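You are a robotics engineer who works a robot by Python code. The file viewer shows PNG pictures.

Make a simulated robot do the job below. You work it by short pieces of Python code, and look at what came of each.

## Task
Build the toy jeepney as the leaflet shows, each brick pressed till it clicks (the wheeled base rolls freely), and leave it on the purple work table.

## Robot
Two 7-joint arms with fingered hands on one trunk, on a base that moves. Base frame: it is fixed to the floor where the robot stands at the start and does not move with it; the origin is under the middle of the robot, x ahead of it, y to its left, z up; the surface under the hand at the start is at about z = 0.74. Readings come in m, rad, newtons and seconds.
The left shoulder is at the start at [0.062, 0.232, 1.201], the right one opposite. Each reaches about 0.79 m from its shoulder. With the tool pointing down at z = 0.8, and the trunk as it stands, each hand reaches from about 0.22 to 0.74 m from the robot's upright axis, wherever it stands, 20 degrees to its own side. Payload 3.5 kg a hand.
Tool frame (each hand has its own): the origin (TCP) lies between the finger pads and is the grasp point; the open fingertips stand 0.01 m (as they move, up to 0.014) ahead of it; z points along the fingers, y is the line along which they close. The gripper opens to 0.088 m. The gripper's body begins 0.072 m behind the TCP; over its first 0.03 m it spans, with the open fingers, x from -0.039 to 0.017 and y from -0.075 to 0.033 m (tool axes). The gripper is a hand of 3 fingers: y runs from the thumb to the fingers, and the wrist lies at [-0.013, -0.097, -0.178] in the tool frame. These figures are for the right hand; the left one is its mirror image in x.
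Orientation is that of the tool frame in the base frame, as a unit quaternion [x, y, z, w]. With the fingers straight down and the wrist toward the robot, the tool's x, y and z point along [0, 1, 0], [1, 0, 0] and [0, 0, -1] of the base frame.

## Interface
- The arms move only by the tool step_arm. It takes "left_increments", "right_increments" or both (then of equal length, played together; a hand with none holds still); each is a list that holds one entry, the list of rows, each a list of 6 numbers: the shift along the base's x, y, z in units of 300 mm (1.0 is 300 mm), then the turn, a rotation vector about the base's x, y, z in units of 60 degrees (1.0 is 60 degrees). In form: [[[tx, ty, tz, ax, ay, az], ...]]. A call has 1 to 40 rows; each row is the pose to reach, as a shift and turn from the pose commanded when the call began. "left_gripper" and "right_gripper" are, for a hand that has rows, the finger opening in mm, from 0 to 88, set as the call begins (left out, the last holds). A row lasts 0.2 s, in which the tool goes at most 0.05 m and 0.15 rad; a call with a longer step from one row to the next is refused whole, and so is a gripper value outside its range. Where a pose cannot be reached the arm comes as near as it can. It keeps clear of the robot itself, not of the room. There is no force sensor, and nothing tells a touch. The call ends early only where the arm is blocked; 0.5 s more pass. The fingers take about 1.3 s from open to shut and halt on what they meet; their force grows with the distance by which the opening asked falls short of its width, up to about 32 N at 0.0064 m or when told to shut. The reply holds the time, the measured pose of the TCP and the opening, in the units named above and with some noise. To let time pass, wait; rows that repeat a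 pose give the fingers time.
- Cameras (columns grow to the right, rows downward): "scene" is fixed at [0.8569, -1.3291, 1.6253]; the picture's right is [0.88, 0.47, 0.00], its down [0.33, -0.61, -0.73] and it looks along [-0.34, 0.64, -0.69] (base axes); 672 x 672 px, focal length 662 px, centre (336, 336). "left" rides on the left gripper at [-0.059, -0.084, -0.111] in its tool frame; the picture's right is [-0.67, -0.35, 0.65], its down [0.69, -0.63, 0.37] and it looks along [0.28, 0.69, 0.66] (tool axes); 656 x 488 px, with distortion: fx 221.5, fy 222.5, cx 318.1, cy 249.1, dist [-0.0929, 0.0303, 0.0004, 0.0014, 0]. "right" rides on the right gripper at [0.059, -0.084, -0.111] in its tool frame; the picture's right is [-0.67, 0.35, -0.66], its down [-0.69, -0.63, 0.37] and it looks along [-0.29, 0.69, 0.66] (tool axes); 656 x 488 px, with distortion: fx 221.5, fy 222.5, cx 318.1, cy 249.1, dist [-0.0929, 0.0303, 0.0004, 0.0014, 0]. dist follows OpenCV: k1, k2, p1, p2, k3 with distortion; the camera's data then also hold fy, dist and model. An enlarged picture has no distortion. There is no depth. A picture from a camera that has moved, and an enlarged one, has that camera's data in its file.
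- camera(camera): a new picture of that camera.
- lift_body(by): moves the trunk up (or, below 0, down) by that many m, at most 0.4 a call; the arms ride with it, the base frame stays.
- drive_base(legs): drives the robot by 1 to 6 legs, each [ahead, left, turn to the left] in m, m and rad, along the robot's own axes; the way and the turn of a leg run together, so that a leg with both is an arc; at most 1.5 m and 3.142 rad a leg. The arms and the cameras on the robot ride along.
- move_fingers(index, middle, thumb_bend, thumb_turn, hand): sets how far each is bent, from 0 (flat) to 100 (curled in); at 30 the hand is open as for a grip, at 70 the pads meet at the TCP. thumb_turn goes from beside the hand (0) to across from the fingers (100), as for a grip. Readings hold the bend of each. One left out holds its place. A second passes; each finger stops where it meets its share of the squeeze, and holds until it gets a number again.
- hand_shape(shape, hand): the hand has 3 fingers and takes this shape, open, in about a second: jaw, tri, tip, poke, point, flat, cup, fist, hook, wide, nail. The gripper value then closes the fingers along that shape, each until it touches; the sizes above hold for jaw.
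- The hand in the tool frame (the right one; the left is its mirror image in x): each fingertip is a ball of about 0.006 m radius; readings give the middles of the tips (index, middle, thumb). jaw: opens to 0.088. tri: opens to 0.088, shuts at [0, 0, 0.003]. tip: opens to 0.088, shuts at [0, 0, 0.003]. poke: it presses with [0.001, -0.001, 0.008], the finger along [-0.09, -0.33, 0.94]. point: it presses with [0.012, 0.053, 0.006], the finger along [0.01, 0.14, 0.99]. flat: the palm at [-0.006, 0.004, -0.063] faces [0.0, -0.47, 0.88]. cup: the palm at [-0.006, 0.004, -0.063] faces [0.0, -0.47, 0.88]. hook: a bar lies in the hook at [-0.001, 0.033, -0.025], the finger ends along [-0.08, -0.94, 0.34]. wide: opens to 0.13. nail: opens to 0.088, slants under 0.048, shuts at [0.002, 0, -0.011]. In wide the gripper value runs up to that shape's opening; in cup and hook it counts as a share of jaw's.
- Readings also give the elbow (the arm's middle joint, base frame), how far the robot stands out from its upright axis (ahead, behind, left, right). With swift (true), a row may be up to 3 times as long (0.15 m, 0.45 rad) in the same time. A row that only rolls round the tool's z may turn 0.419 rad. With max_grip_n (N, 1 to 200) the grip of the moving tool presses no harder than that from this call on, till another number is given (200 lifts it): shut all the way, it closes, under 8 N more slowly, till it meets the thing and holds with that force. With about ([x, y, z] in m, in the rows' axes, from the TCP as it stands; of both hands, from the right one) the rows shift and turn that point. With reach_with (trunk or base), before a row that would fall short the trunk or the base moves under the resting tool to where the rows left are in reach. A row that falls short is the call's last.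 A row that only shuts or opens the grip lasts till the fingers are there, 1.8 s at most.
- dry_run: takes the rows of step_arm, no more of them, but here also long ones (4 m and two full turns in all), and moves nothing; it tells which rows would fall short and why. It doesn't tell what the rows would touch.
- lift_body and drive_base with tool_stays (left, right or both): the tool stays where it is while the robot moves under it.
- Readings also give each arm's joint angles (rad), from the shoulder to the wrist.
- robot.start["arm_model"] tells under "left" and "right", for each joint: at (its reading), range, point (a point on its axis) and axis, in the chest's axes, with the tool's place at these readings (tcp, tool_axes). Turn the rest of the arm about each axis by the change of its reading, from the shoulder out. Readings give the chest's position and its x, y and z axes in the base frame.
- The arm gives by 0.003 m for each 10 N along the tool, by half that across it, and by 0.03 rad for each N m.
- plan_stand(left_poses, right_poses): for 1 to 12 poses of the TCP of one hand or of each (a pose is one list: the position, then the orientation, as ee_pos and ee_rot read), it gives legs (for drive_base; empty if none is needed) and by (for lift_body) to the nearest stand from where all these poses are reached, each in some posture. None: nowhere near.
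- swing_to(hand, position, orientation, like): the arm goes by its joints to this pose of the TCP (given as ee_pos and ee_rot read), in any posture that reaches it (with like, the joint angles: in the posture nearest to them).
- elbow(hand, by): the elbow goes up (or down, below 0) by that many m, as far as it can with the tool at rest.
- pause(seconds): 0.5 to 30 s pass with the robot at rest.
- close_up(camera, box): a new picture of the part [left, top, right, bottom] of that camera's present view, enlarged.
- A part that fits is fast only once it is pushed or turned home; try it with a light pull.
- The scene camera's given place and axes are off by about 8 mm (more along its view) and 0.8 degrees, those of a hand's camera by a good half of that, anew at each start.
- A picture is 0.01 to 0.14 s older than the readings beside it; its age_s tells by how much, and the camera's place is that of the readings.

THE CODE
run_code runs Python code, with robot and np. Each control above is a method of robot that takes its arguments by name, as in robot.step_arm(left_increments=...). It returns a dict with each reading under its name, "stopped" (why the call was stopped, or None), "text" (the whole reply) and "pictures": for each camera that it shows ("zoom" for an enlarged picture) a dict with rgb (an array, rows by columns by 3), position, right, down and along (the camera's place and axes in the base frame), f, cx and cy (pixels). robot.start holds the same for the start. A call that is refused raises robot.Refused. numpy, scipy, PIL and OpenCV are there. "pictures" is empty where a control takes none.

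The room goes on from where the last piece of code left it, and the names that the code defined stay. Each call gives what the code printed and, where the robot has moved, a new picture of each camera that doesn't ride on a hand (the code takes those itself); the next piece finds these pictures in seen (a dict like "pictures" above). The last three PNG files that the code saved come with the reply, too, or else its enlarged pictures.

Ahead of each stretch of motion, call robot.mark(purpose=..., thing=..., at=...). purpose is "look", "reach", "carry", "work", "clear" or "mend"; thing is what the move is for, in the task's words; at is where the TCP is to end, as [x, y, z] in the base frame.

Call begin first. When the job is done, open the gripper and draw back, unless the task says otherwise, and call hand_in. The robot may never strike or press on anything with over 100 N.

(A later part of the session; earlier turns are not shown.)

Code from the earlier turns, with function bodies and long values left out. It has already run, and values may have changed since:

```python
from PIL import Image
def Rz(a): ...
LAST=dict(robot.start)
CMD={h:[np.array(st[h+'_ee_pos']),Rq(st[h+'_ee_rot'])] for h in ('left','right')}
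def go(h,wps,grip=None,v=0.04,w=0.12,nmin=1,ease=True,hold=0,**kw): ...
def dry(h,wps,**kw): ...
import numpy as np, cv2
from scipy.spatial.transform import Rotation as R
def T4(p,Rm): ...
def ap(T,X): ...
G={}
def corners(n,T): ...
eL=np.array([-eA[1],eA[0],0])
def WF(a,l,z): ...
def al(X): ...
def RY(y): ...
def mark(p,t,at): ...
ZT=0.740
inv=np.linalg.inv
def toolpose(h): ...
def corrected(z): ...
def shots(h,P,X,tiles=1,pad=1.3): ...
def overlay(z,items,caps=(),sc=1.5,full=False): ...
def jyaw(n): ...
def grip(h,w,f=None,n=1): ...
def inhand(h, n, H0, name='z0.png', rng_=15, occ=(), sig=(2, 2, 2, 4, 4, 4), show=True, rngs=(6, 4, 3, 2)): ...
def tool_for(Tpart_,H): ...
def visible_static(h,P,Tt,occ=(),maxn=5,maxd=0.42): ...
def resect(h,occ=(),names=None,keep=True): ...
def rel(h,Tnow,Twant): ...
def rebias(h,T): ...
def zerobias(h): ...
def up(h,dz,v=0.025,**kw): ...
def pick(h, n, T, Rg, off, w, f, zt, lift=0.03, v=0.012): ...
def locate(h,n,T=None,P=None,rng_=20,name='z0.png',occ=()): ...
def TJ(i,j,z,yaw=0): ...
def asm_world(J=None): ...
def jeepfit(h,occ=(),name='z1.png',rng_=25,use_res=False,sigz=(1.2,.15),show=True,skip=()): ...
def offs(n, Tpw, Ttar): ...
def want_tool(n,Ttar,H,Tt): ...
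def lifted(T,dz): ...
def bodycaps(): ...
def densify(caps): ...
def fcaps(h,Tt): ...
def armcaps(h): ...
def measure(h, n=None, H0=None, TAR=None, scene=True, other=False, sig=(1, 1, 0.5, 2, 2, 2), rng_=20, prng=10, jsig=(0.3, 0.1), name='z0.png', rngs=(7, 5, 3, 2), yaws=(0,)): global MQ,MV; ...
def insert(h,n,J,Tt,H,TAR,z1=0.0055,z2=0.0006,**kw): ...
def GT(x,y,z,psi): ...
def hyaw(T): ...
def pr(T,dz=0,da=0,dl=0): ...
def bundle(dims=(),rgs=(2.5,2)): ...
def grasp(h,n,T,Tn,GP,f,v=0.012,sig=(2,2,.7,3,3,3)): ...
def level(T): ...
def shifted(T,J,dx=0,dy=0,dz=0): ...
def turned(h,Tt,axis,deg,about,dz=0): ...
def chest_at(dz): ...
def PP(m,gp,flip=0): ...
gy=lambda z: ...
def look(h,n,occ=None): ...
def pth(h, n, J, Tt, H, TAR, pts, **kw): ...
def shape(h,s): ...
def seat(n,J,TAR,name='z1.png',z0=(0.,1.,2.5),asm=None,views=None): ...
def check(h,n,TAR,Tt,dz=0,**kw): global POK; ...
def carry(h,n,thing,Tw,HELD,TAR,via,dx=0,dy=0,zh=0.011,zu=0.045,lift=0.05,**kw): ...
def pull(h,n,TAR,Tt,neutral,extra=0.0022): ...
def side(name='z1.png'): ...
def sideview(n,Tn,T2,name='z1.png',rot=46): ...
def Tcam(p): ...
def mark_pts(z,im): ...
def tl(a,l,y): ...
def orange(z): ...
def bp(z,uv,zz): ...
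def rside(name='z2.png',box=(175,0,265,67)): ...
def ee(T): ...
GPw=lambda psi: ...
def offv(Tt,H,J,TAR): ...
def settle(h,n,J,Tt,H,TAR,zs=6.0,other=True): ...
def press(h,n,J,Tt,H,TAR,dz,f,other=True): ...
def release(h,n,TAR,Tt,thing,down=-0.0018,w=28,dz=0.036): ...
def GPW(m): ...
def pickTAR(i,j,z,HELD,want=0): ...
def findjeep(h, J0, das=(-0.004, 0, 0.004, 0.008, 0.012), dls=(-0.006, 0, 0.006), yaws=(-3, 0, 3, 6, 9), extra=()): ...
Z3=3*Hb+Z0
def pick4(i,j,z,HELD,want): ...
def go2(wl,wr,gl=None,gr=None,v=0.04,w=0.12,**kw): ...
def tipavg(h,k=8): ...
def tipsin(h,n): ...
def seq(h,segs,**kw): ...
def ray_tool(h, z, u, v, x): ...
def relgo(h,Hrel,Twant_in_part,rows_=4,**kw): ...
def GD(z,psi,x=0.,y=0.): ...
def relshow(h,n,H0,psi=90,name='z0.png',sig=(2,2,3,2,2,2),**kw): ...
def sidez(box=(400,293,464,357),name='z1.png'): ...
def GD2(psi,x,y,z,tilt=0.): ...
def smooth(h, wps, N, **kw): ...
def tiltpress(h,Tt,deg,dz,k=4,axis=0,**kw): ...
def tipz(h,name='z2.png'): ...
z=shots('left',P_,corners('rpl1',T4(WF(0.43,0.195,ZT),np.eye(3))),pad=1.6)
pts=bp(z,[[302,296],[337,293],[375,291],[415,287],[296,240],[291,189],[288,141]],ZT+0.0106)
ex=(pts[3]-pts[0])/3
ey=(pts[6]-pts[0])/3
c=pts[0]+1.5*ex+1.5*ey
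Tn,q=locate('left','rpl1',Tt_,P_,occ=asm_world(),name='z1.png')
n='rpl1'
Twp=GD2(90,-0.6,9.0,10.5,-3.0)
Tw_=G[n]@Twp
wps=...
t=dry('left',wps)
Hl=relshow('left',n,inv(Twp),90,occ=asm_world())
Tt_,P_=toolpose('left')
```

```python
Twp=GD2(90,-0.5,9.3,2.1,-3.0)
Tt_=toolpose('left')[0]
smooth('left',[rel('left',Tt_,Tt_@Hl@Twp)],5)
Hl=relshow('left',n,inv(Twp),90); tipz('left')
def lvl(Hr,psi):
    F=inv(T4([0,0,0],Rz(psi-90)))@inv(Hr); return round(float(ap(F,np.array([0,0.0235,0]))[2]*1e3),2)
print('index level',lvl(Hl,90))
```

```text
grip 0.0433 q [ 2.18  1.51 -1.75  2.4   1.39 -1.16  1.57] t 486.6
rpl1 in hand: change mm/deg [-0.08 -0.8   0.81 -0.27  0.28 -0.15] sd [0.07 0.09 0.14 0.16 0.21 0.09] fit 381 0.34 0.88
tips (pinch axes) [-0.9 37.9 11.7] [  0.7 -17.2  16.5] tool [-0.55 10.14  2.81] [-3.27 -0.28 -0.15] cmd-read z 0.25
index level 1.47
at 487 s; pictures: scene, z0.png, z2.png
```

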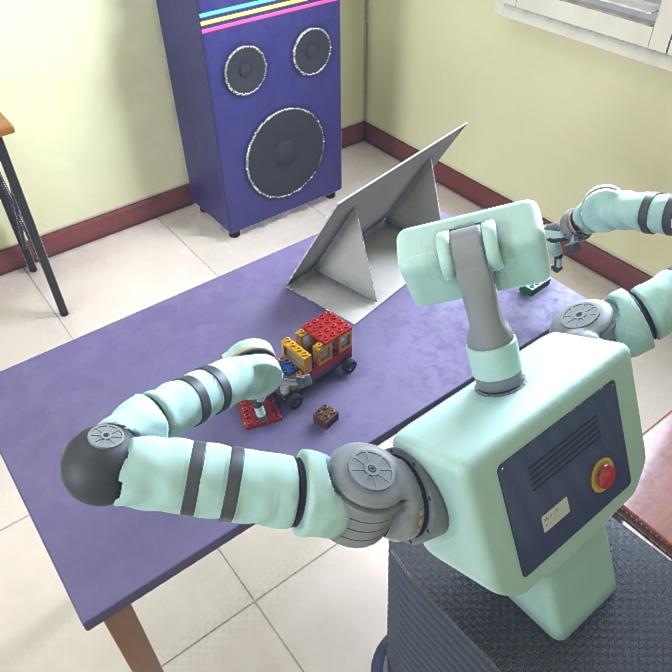

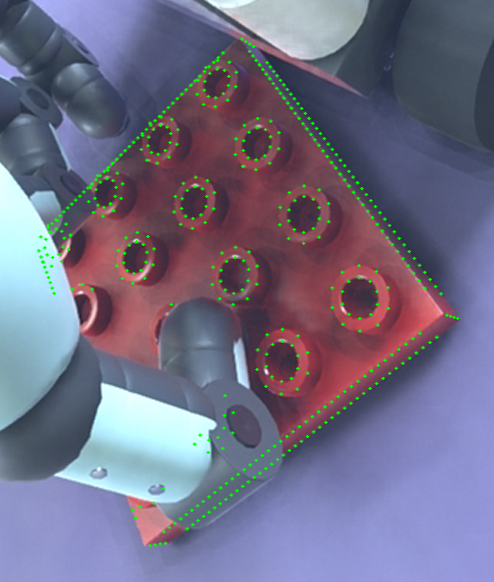

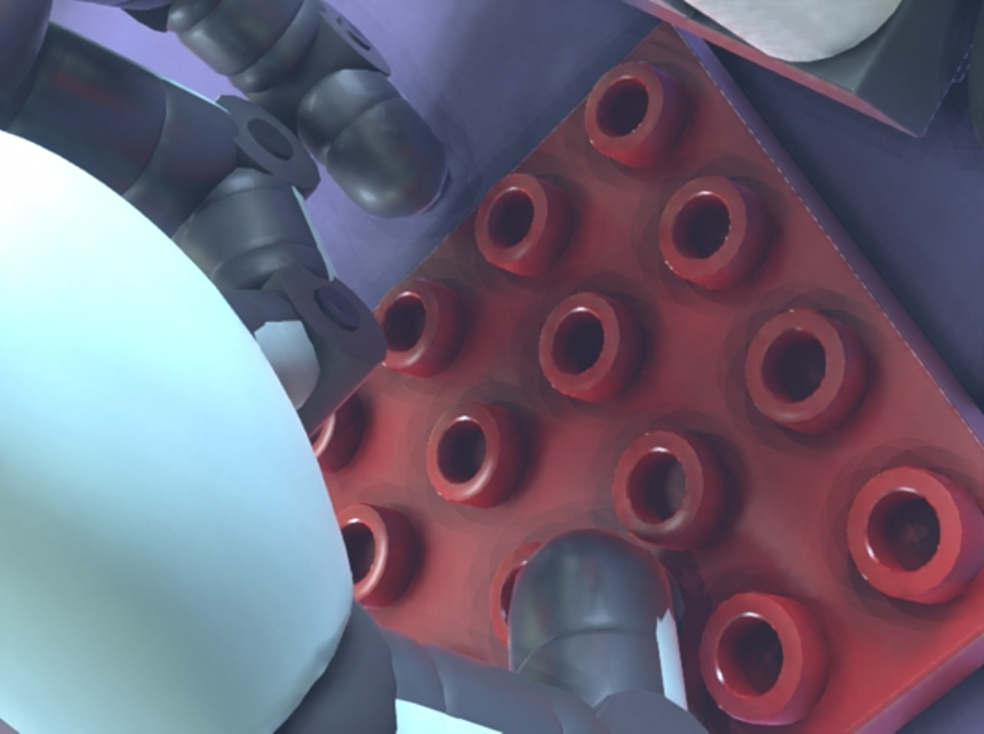

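```python
p0,R0c=CMD['left']
seq('left',[((p0+[0,0,-0.0006],R0c),2)])
Hl=relshow('left',n,Hl,90); print('index level',lvl(Hl,90))
if 0.45<lvl(Hl,90)<1.3:
    grip('left',0,4,n=7)
    Hl=relshow('left',n,Hl,90,sig=(3,3,3,2,2,3)); tipz('left'); print('index level',lvl(Hl,90))
```

```text
grip 0.0433 [[0.0004, 0.0272, -0.0105], [0.0069, -0.003, -0.0403], [-0.0014, -0.0281, -0.0121]] q [ 2.18  1.51 -1.74  2.4   1.39 -1.16  1.57] t 487.1
rpl1 in hand: change mm/deg [-0.01  0.07  0.05  0.01  0.   -0.  ] sd [0.07 0.09 0.14 0.16 0.21 0.09] fit 378 0.33 0.9
tips (pinch axes) [-0.9 37.8 11.8] [  0.7 -17.3  16.5] tool [-0.56 10.08  2.86] [-3.26 -0.29 -0.15] cmd-read z -0.35
index level 1.53
at 487 s; pictures: scene, z0.png
```

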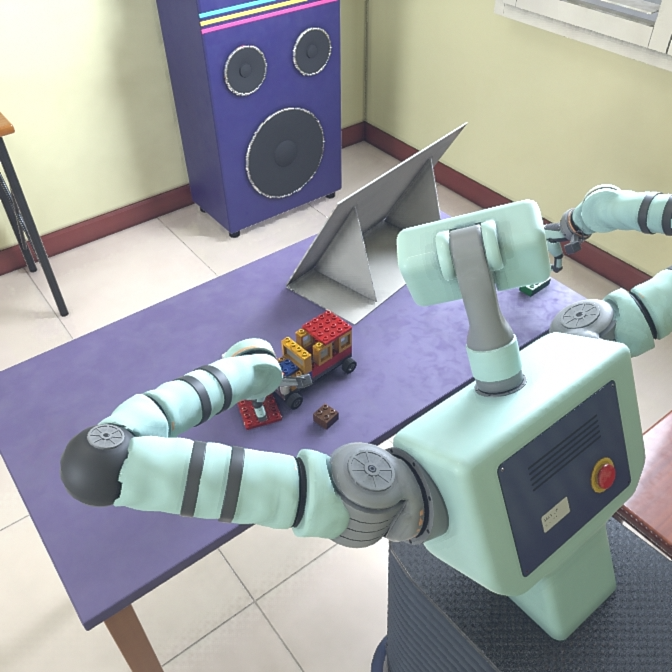

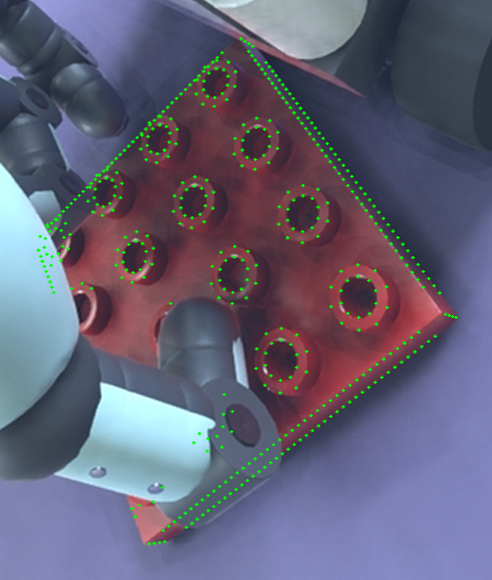

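```python
p0,R0c=CMD['left']
seq('left',[((p0+[0,0,-0.0006],R0c),2)])
Hl=relshow('left',n,Hl,90); print('index level',lvl(Hl,90))
if 0.3<lvl(Hl,90)<1.3:
    grip('left',0,4,n=7)
    Hl=relshow('left',n,Hl,90,sig=(3,3,3,2,2,3)); tipz('left'); print('index level',lvl(Hl,90))
```

```text
grip 0.0433 [[0.0004, 0.0272, -0.0105], [0.0069, -0.003, -0.0403], [-0.0014, -0.0281, -0.0121]] q [ 2.18  1.5  -1.75  2.4   1.38 -1.16  1.58] t 487.7
rpl1 in hand: change mm/deg [ 0.77  0.17 -1.54  0.05  0.2  -0.01] sd [0.07 0.09 0.14 0.16 0.21 0.09] fit 375 0.34 0.91
tips (pinch axes) [-0.2 37.6 10.3] [  1.4 -17.6  15. ] tool [0.22 9.83 1.35] [-3.21 -0.48 -0.16] cmd-read z 0.45
index level 0.03
at 488 s; pictures: scene, z0.png
```

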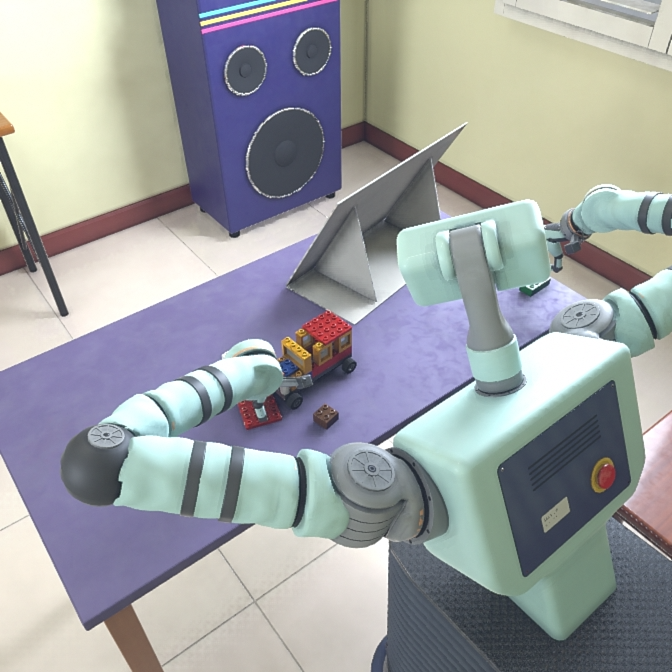

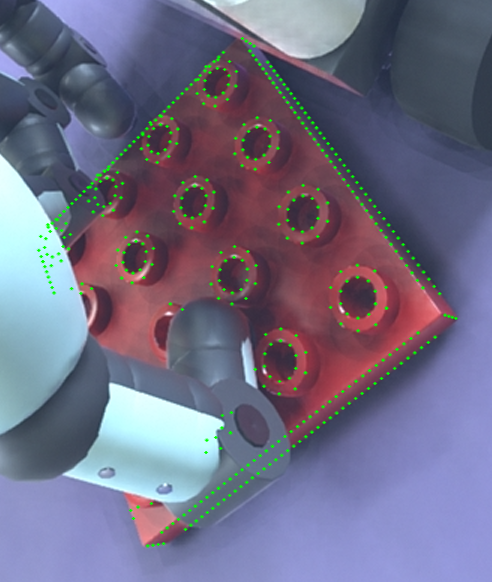

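```python
Twp=GD2(90,-0.5,10.0,0.1,-6.4)
Tt_=toolpose('left')[0]
seq('left',[(rel('left',Tt_,Tt_@Hl@Twp),3)])
Hl=relshow('left',n,inv(Twp),90); print('index level',lvl(Hl,90)); tipz('left')
```

```text
grip 0.0433 [[0.0004, 0.0272, -0.0105], [0.0069, -0.003, -0.0403], [-0.0014, -0.0281, -0.0121]] q [ 2.2   1.48 -1.75  2.36  1.46 -1.18  1.54] t 488.8
rpl1 in hand: change mm/deg [-0.68 -0.03  0.27  0.15 -0.07  0.36] sd [0.07 0.09 0.13 0.17 0.22 0.09] fit 370 0.36 0.89
tips (pinch axes) [-1.8 38.2  7.9] [  0.3 -16.5  15.5] tool [-1.25 10.06  0.39] [-6.25  0.09  0.35] cmd-read z -0.19
index level -2.17
at 489 s; pictures: scene, z0.png, z2.png
```

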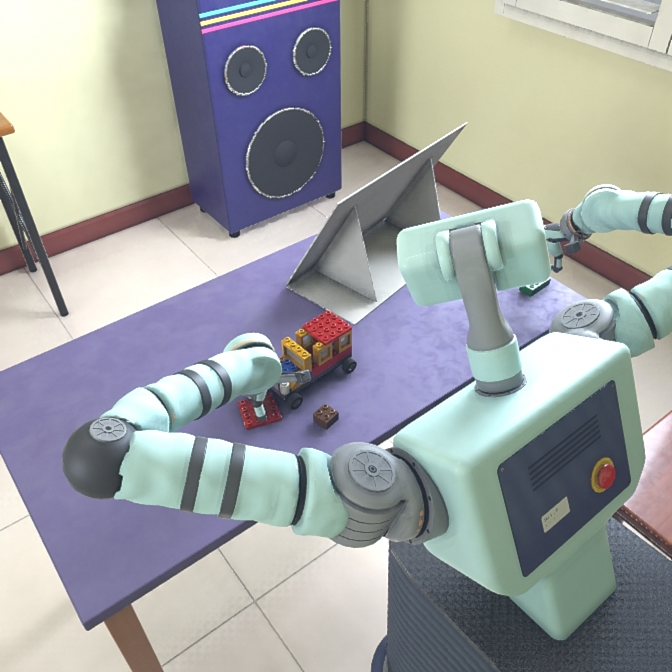

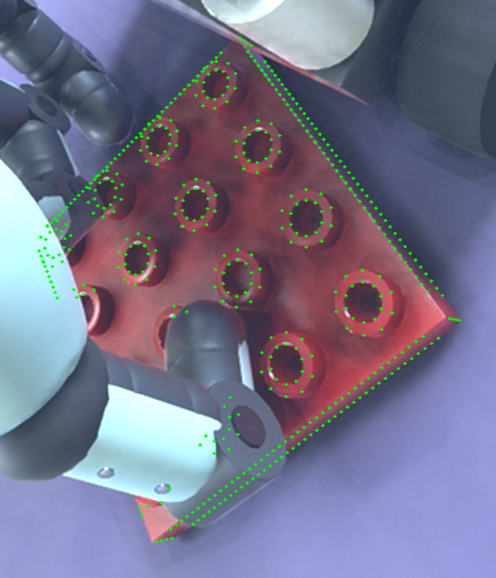

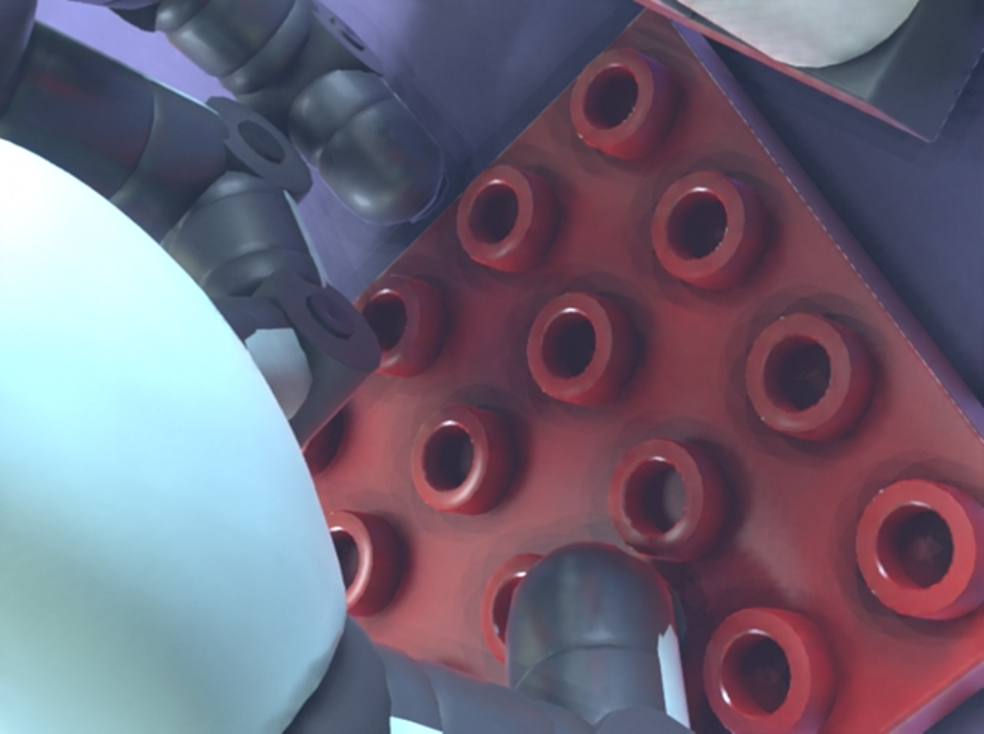

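```python
grip('left',0,4,n=6)
Hl=relshow('left',n,Hl,90,sig=(3,3,3,2,2,3)); tipz('left'); print('index level',lvl(Hl,90))
```

```text
grip 0.0369 tips [[-0.0007, 0.0245, -0.0114], [0.0068, -0.0036, -0.0448], [-0.0019, -0.0246, -0.0111]] bend [63.0, 98.0, 41.0, 100.0] t 490.5
rpl1 in hand: change mm/deg [-0.49  0.67  0.36  0.11 -0.05 -0.47] sd [0.06 0.08 0.12 0.16 0.2  0.09] fit 384 0.34 0.92
tips (pinch axes) [-0.9 35.   9.6] [  0.2 -13.8  14.5] tool [-1.66  9.45  0.84] [-6.13  0.12 -0.11] cmd-read z -0.59
index level -1.67
at 491 s; pictures: scene, z0.png, z2.png
```

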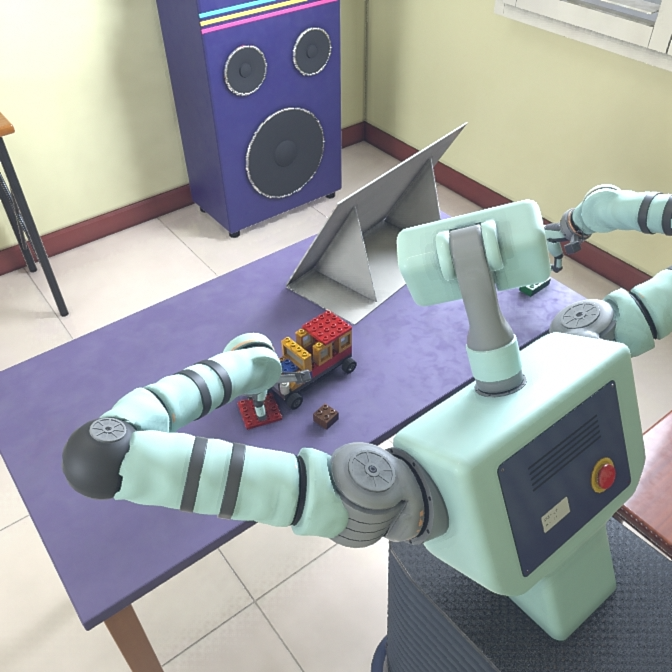

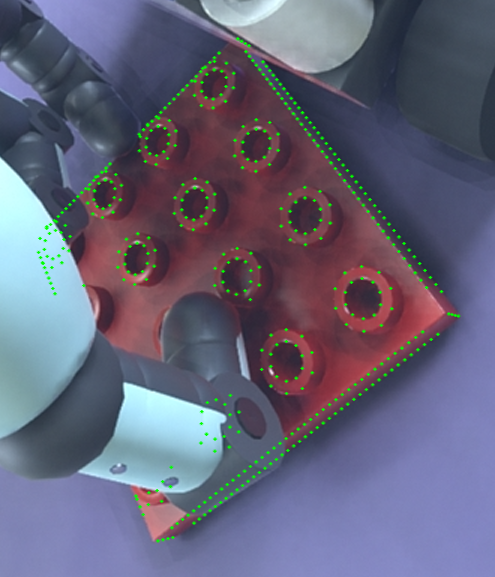

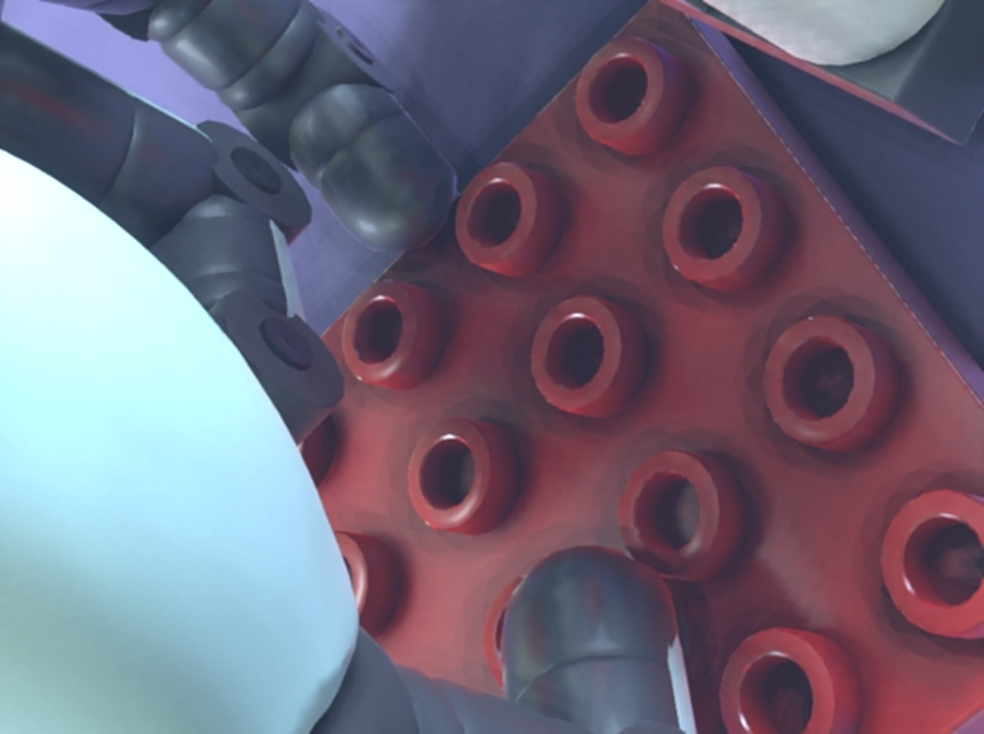

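```python
Tt_=toolpose('left')[0]; zb=(Tt_@Hl)
w=rel('left',Tt_,Tt_@Hl@GD2(90,-1.66,9.7,2.2,-5.0))
seq('left',[(w,5)])
Hl=relshow('left',n,Hl,90,sig=(3,3,3,3,3,3)); tipz('left'); print('index level',lvl(Hl,90))
za=toolpose('left')[0]@Hl
print('rise of near/far edge',[round(float((ap(za,np.array([0,y,0]))-ap(zb,np.array([0,y,0])))[2]*1e3),2) for y in (-0.032,0.032)])
```

```text
grip 0.0369 [[-0.0007, 0.0245, -0.0114], [0.0068, -0.0036, -0.0448], [-0.0015, -0.0246, -0.0114]] q [ 2.19  1.48 -1.75  2.38  1.44 -1.18  1.56] t 492.0
rpl1 in hand: change mm/deg [-0.01  0.05  0.18  1.    0.27  0.09] sd [0.06 0.08 0.13 0.16 0.2  0.09] fit 395 0.32 0.89
tips (pinch axes) [-1.  34.9 10.3] [ -0.2 -14.   14.7] tool [-1.68  9.45  1.18] [-5.13 -0.14 -0.01] cmd-read z 0.87
index level -0.92
rise of near/far edge [0.28, 0.31]
at 492 s; pictures: scene, z0.png, z2.png
```

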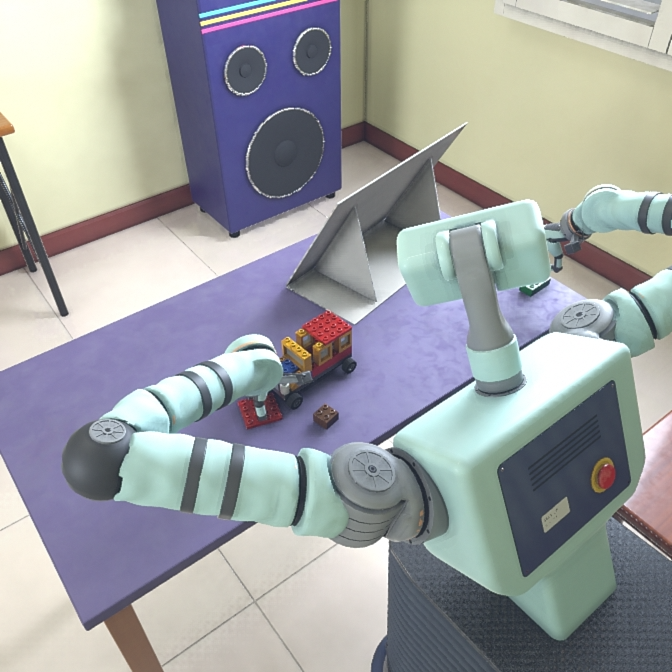

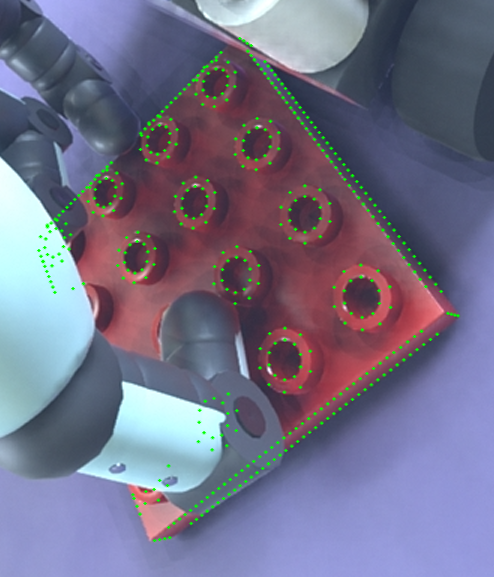

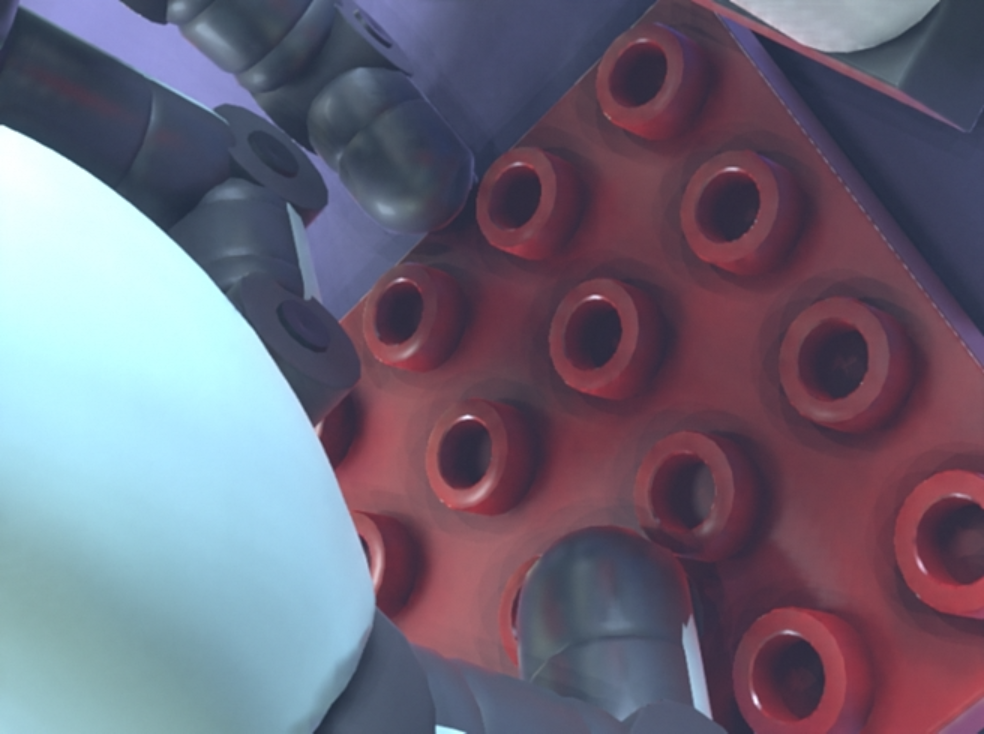

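```python
TL=pick4(5.5,1.5,Z3,Hl,0); TAR=TL; Tq=G['base']@TAR
mark('carry','red 4x4 plate',(Tq@inv(Hl))[:3,3])
Tt_=toolpose('left')[0]; Tp_=Tt_@Hl
Wa=T4(Tp_[:3,3]+[0,0,0.004]+eL*0.002,Tp_[:3,:3])@inv(Hl)
Wb=T4(WF(0.425,0.195,0.747),Rz(-12)@Tq[:3,:3])@inv(Hl)
smooth('left',[rel('left',Tt_,Wa),rel('left',Tt_,Wb)],10,round_=2)
H=relshow('left',n,Hl,90,sig=(3,3,4,6,6,5)); print('index level',lvl(H,90),'plate z',(toolpose('left')[0]@H)[2,3]); tipz('left')
```

```text
grip 0.0369 q [ 2.22  1.54 -1.76  2.4   1.48 -1.27  1.7 ] t 494.3
rpl1 in hand: change mm/deg [-0.14 -0.12 -0.16  0.33  0.11  0.05] sd [0.06 0.08 0.12 0.16 0.19 0.08] fit 396 0.24 0.94
tips (pinch axes) [-1.2 34.9 10.4] [ -0.4 -14.   14.5] tool [-1.82  9.57  1.06] [-4.8  -0.25  0.05] cmd-read z -0.53
index level -0.91 plate z 0.7472537321427017
at 494 s; pictures: scene, z0.png, z2.png
```

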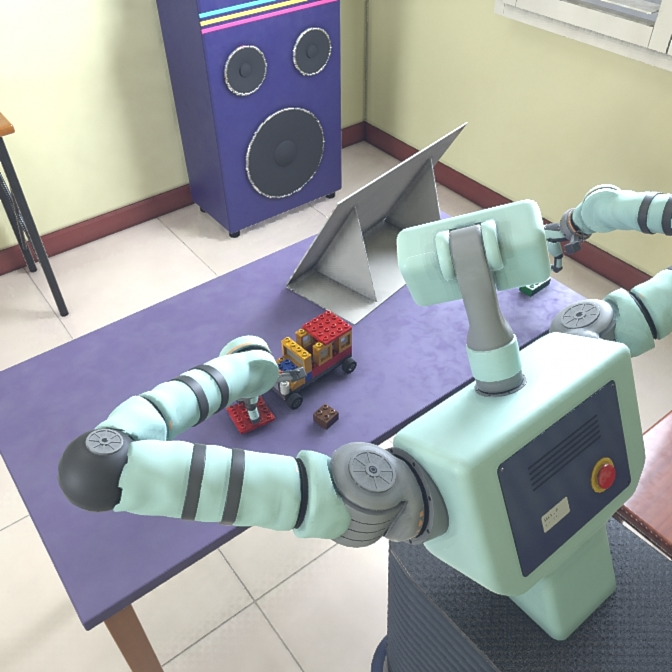

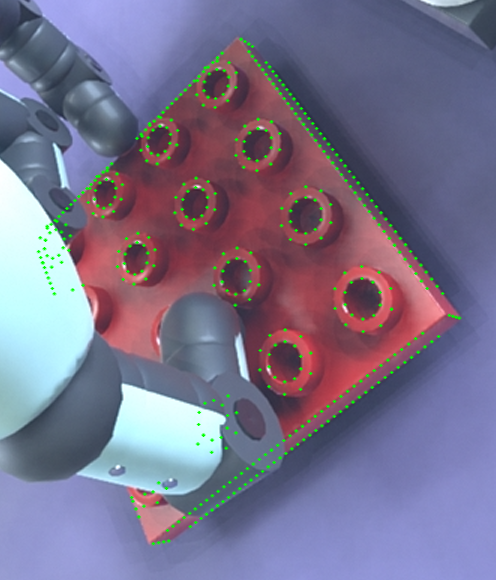

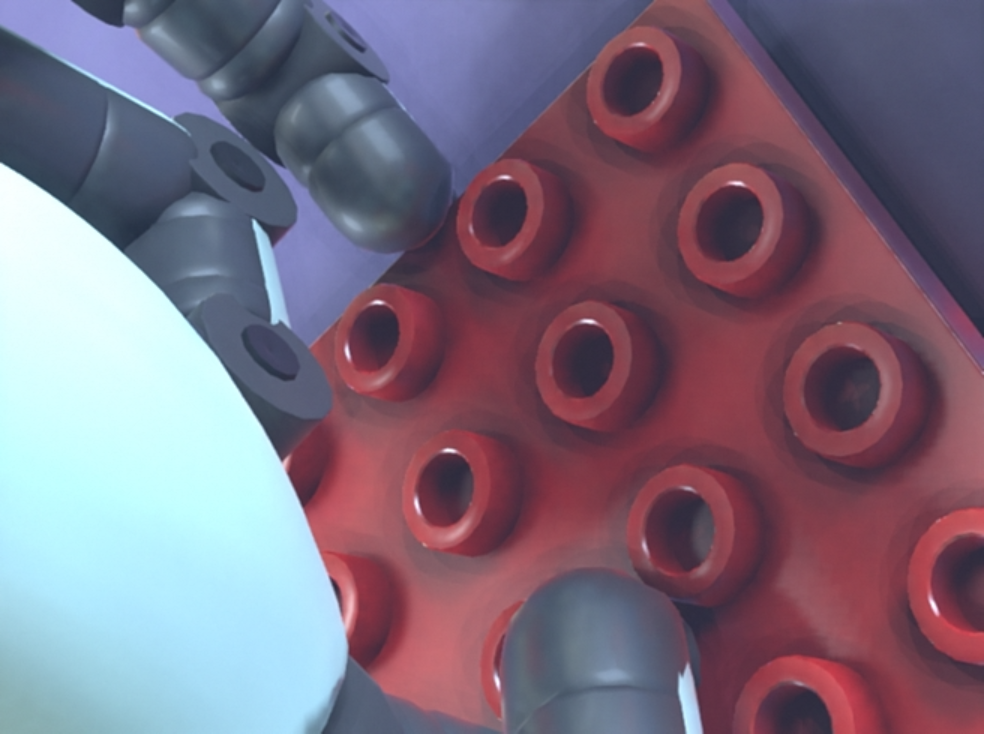

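```python
Tt_=toolpose('left')[0]; Jb=G['base']; Tq=Jb@TAR
W1=T4(WF(0.436,0.180,0.847),Rz(-3)@Tq[:3,:3])@inv(H); W2=lifted(shifted(Tq,Jb,0.002,0),0.0125)@inv(H)
wps=[rel('left',Tt_,W1),rel('left',Tt_,W2)]
t=dry('left',wps); assert 'every' in t,t
smooth('left',wps,20,round_=18)
if LAST['left_grip_width']>0.03:
    H=relshow('left',n,H,90,sig=(3,3,4,6,6,5),name='z1.png'); print('index level',lvl(H,90))
    J,Tt,H=measure('left',n,H,TAR,name='z0.png',sig=(1,1,1,2,2,2))
else:
    Image.fromarray(toolpose('left')[1]['rgb']).save('z0.png')
print(TAR.round(3))
```

```text
grip 0.0368 q [ 2.58  1.12 -1.72  2.16  1.94 -1.56  2.13] t 498.9
rpl1 in hand: change mm/deg [ 0.05  0.03  0.21  0.12  1.03 -0.08] sd [0.06 0.08 0.13 0.16 0.2  0.08] fit 382 0.2 0.93
tips (pinch axes) [-1.3 34.9 10.6] [ -0.5 -14.   14.7] tool [-1.74  9.56  1.26] [-4.68 -1.28  0.01] cmd-read z -0.63
index level -0.66
jeep [0.4432 0.0595 0.7716] yaw 93.7 moved [ 0.    0.02 -0.11  0.02 -0.01  0.02] q [0.88 0.76] |  lj:885/906,0.23 lj:902/963,0.26 lj:580/635,0.33 lp:379/457,0.23 sj:1911/2042,0.27 sp:413/469,0.22
   tool [0.4515 0.0803 0.8434] cmd-true [ 0.89 -0.15  0.51] cmd-read [ 0.66 -1.02 -0.63]
   in hand [-1.76 -9.52  1.9 ] change [-0.06 -0.08 -0.18  0.2   0.04  0.06] sd [0.04 0.05 0.07 0.1  0.11 0.07]
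   >> rpl1 off mm [-2.5  -0.02 13.  ] deg [-0.36  0.47 -0.08]
[[-1.    -0.     0.     0.016]
 [ 0.    -1.     0.     0.   ]
 [ 0.     0.     1.     0.058]
 [ 0.     0.     0.     1.   ]]
at 499 s; pictures: scene, z1.png, z0.png
```

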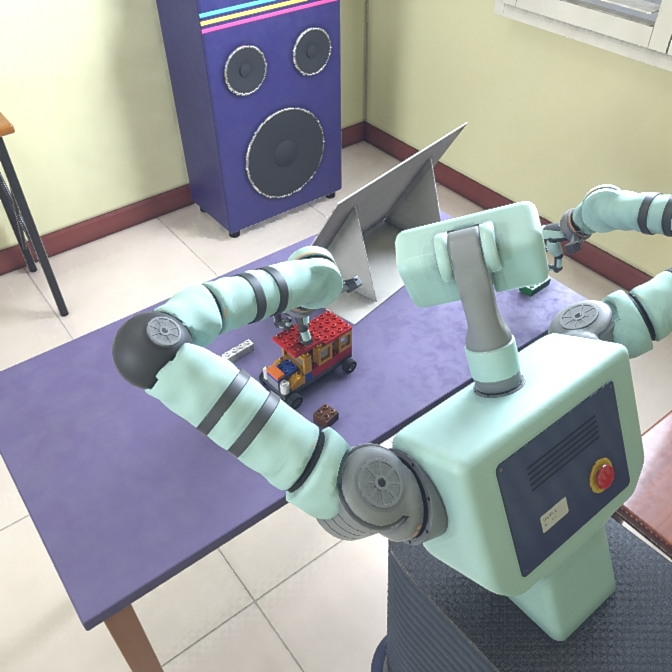

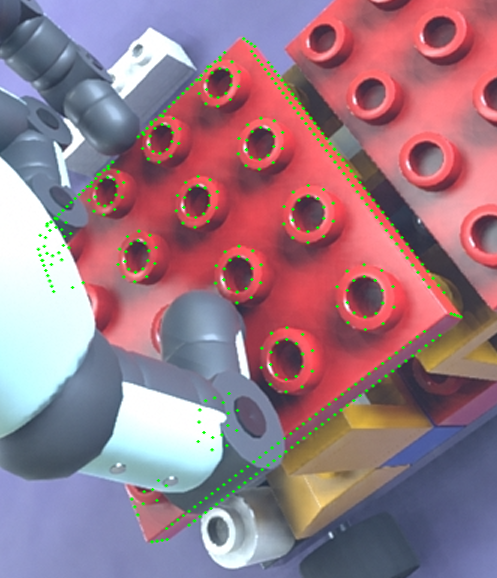

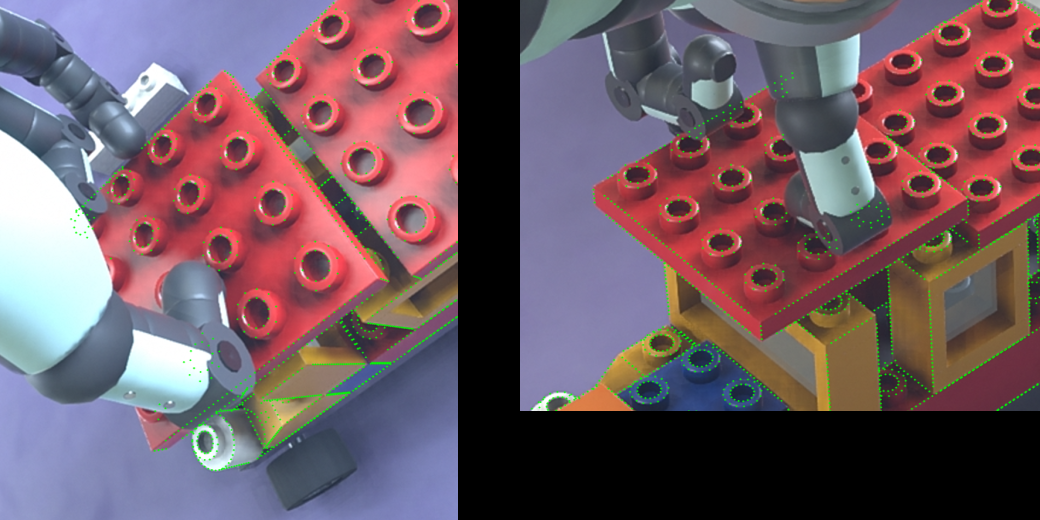

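```python
pth('left',n,J,Tt,H,TAR,[(-1.4,0,5.7,0,0,0,4)])
J,Tt,H=measure('left',n,H,TAR,name='z0.png',sig=(1,1,.5,2,2,2))
o=offv(Tt,H,J,TAR); print(o,MQ)
```

```text
grip 0.0367 q [ 2.56  1.11 -1.73  2.17  1.9  -1.55  2.15]
jeep [0.4433 0.0594 0.7715] yaw 93.71 moved [ 0.09 -0.11 -0.19  0.03 -0.02  0.01] q [0.88 0.8 ] |  lj:861/889,0.20 lj:874/929,0.20 lj:544/587,0.29 lp:384/442,0.24 sj:1837/1943,0.28 sp:416/492,0.21
   tool [0.452  0.0789 0.8357] cmd-true [0.47 0.26 0.89] cmd-read [0.3  0.99 0.52]
   in hand [-1.73 -9.48  1.98] change [0.02 0.04 0.09 0.03 0.1  0.03] sd [0.04 0.05 0.07 0.09 0.12 0.07]
   >> rpl1 off mm [-1.13  0.35  5.3 ] deg [-0.04  0.28 -0.09]
[-1.13321736  0.35124726  5.30258239 -0.0377439   0.27849723 -0.0908339 ] (0.883991683991684, 0.8009049773755657)
at 500 s; pictures: scene, z0.png
```

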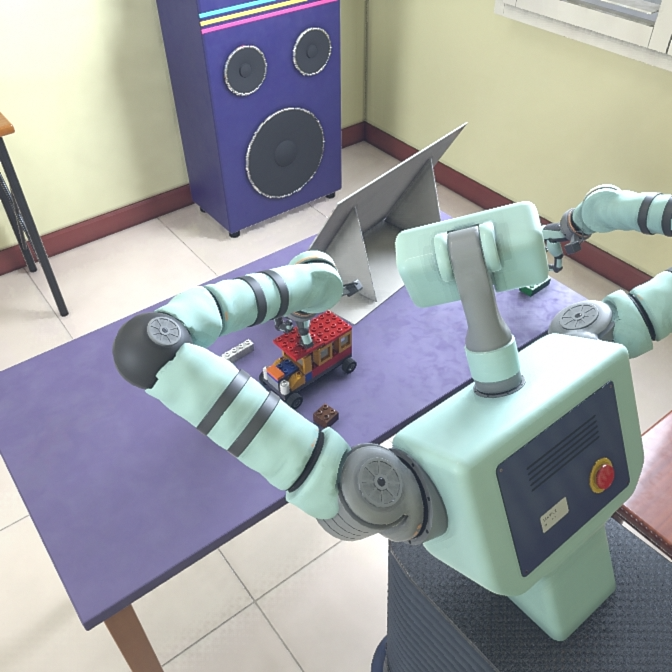

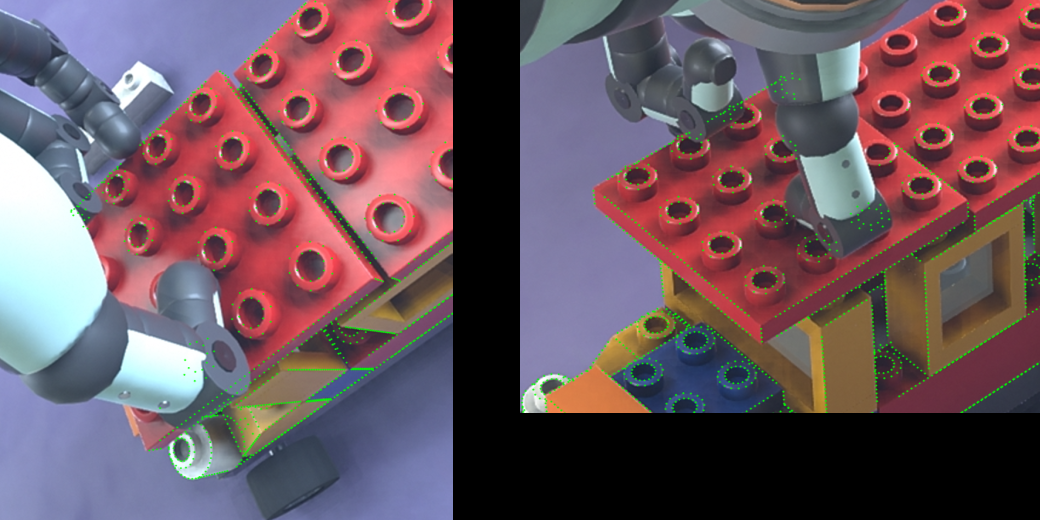

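```python
pth('left',n,J,Tt,H,TAR,[(0.2,0,5.0,0,0,0,2),(0.1,0,1.8,0,0,0,3)])
J,Tt,H=measure('left',n,H,TAR,name='z0.png',sig=(1,1,1,2,2,2))
```

```text
grip 0.0368 q [ 2.56  1.1  -1.73  2.18  1.89 -1.54  2.17]
jeep [0.4432 0.0594 0.7716] yaw 93.77 moved [-0.07  0.03 -0.15  0.03 -0.    0.06] q [0.88 0.78] |  lj:856/876,0.22 lj:862/906,0.23 lj:534/572,0.28 lp:381/451,0.20 sj:1813/1927,0.28 sp:423/487,0.20
   tool [0.4515 0.0778 0.8338] cmd-true [ 0.65  0.14 -0.65] cmd-read [-0.62 -1.28 -0.99]
   in hand [-1.7  -9.39  1.81] change [ 0.06  0.11 -0.17  0.33 -0.33  0.39] sd [0.03 0.05 0.07 0.09 0.12 0.07]
   >> rpl1 off mm [0.03 0.02 3.41] deg [ 0.   -0.4  -0.07]
at 501 s; pictures: scene, z0.png
```

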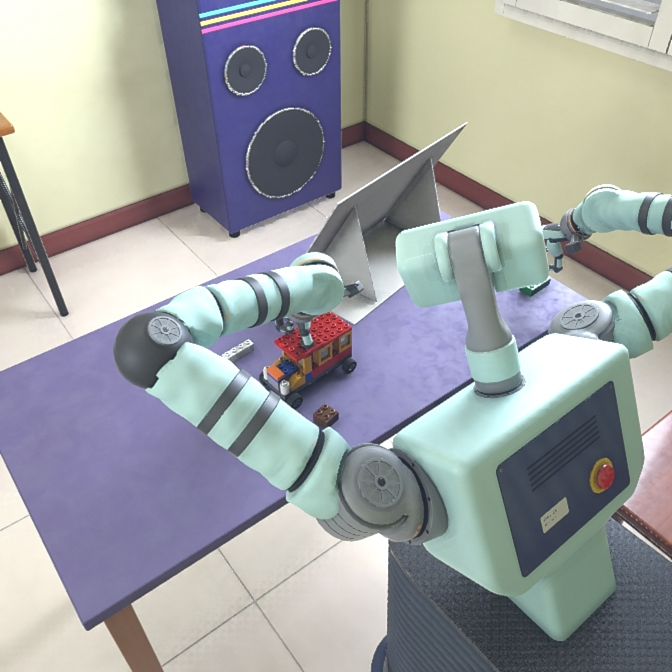

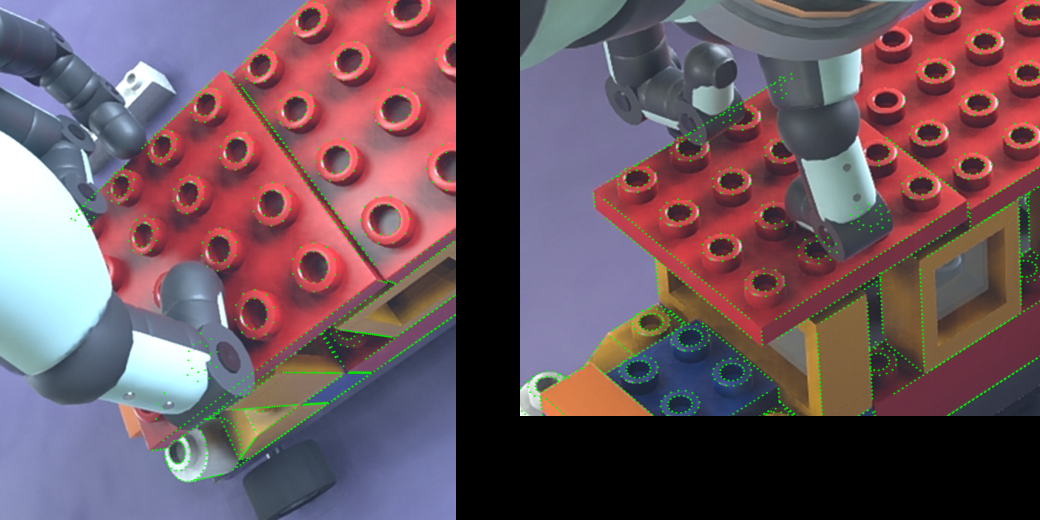

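```python
mark('work','red 4x4 plate',Tt[:3,3]-[0,0,0.0035])
Rtest=R.from_rotvec(Tt[:3,0]*np.radians(1)).as_matrix(); s=np.sign((Rtest@Tt[:3,1])[2]-Tt[2,1])
tiltpress('left',Tt,s*3.0,-0.006)
J,Tt,H=check('left',n,TAR,Tt,dz=0.002,other=False,jsig=(1.5,2))
```

```text
index rise mm 1.31
grip 0.0371 [[-0.0007, 0.0245, -0.0114], [0.0068, -0.0036, -0.0448], [-0.0015, -0.0245, -0.0119]] q [ 2.56  1.1  -1.74  2.21  1.83 -1.55  2.22] t 502.4
jeep [0.4434 0.0588 0.7713] yaw 93.75 moved [ 0.15 -0.65 -0.44  0.01  0.01 -0.02] q [0.86 0.77] |  lj:862/893,0.21 lj:839/900,0.23 lj:545/589,0.31 lp:359/424,0.31 sj:1731/1848,0.27 sp:389/436,0.24
   tool [0.4515 0.0774 0.8306] cmd-true [ 0.67  0.53 -3.53] cmd-read [ 1.24 -0.81 -4.39]
   in hand [-2.13 -9.25  0.62] change [-0.14 -0.14  0.1  -0.78 -3.83  0.25] sd [0.04 0.05 0.08 0.1  0.13 0.07]
   SEAT rpl1 z 1.41 xy [0.08 0.03] tilt [ 0.77 -3.8  -0.03] corners [-1.14 -0.28  3.09  3.96] fit 649 746 0.27
at 503 s; pictures: scene, z0.png, z1.png
```

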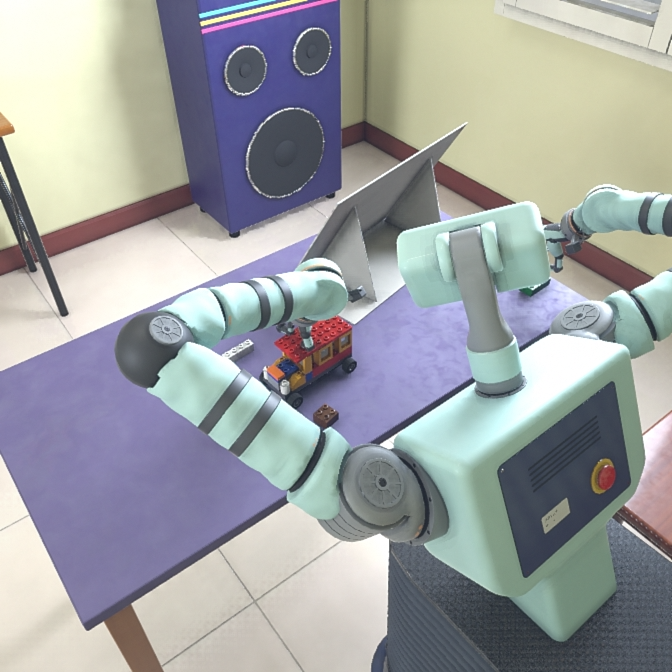

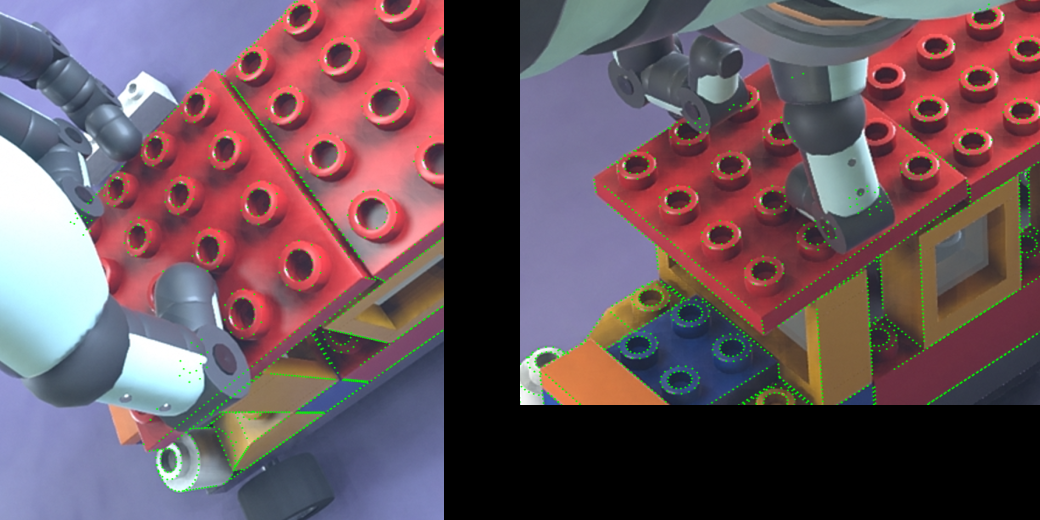

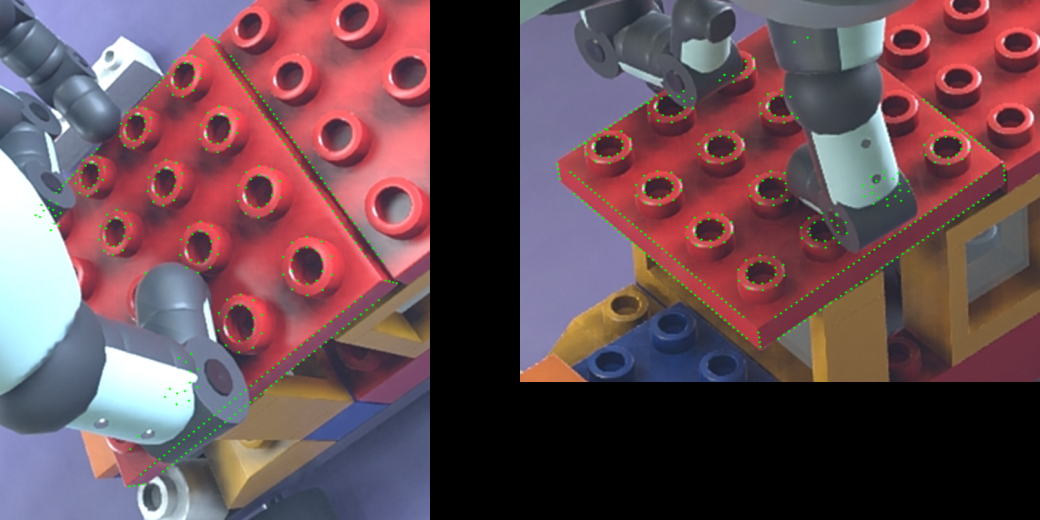

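```python
tiltpress('left',Tt,s*0.3,-0.006)
J,Tt,H=check('left',n,TAR,Tt,dz=0.0005,other=False,jsig=(1.5,2))
```

```text
index rise mm 0.13
grip 0.0375 [[-0.0007, 0.0245, -0.0114], [0.0068, -0.0036, -0.0448], [-0.0015, -0.0245, -0.0119]] q [ 2.55  1.09 -1.74  2.2   1.82 -1.55  2.22] t 503.6
jeep [0.4435 0.0576 0.7712] yaw 93.77 moved [ 0.12 -1.17 -0.48  0.03 -0.01  0.02] q [0.86 0.78] |  lj:856/876,0.22 lj:836/892,0.27 lj:537/584,0.30 lp:351/420,0.30 sj:1715/1842,0.27 sp:390/438,0.26
   tool [0.4514 0.076  0.8302] cmd-true [ 0.76  1.86 -9.06] cmd-read [ 1.2   0.81 -9.69]
   in hand [-1.93 -9.13  0.46] change [-0.88 -0.25 -1.2  -0.56 -3.25  0.12] sd [0.04 0.05 0.08 0.1  0.13 0.07]
   SEAT rpl1 z 1.09 xy [ 0.04 -0.01] tilt [ 0.61 -3.29 -0.02] corners [-1.09 -0.41  2.58  3.27] fit 639 740 0.28
at 504 s; pictures: scene, z0.png, z1.png
```

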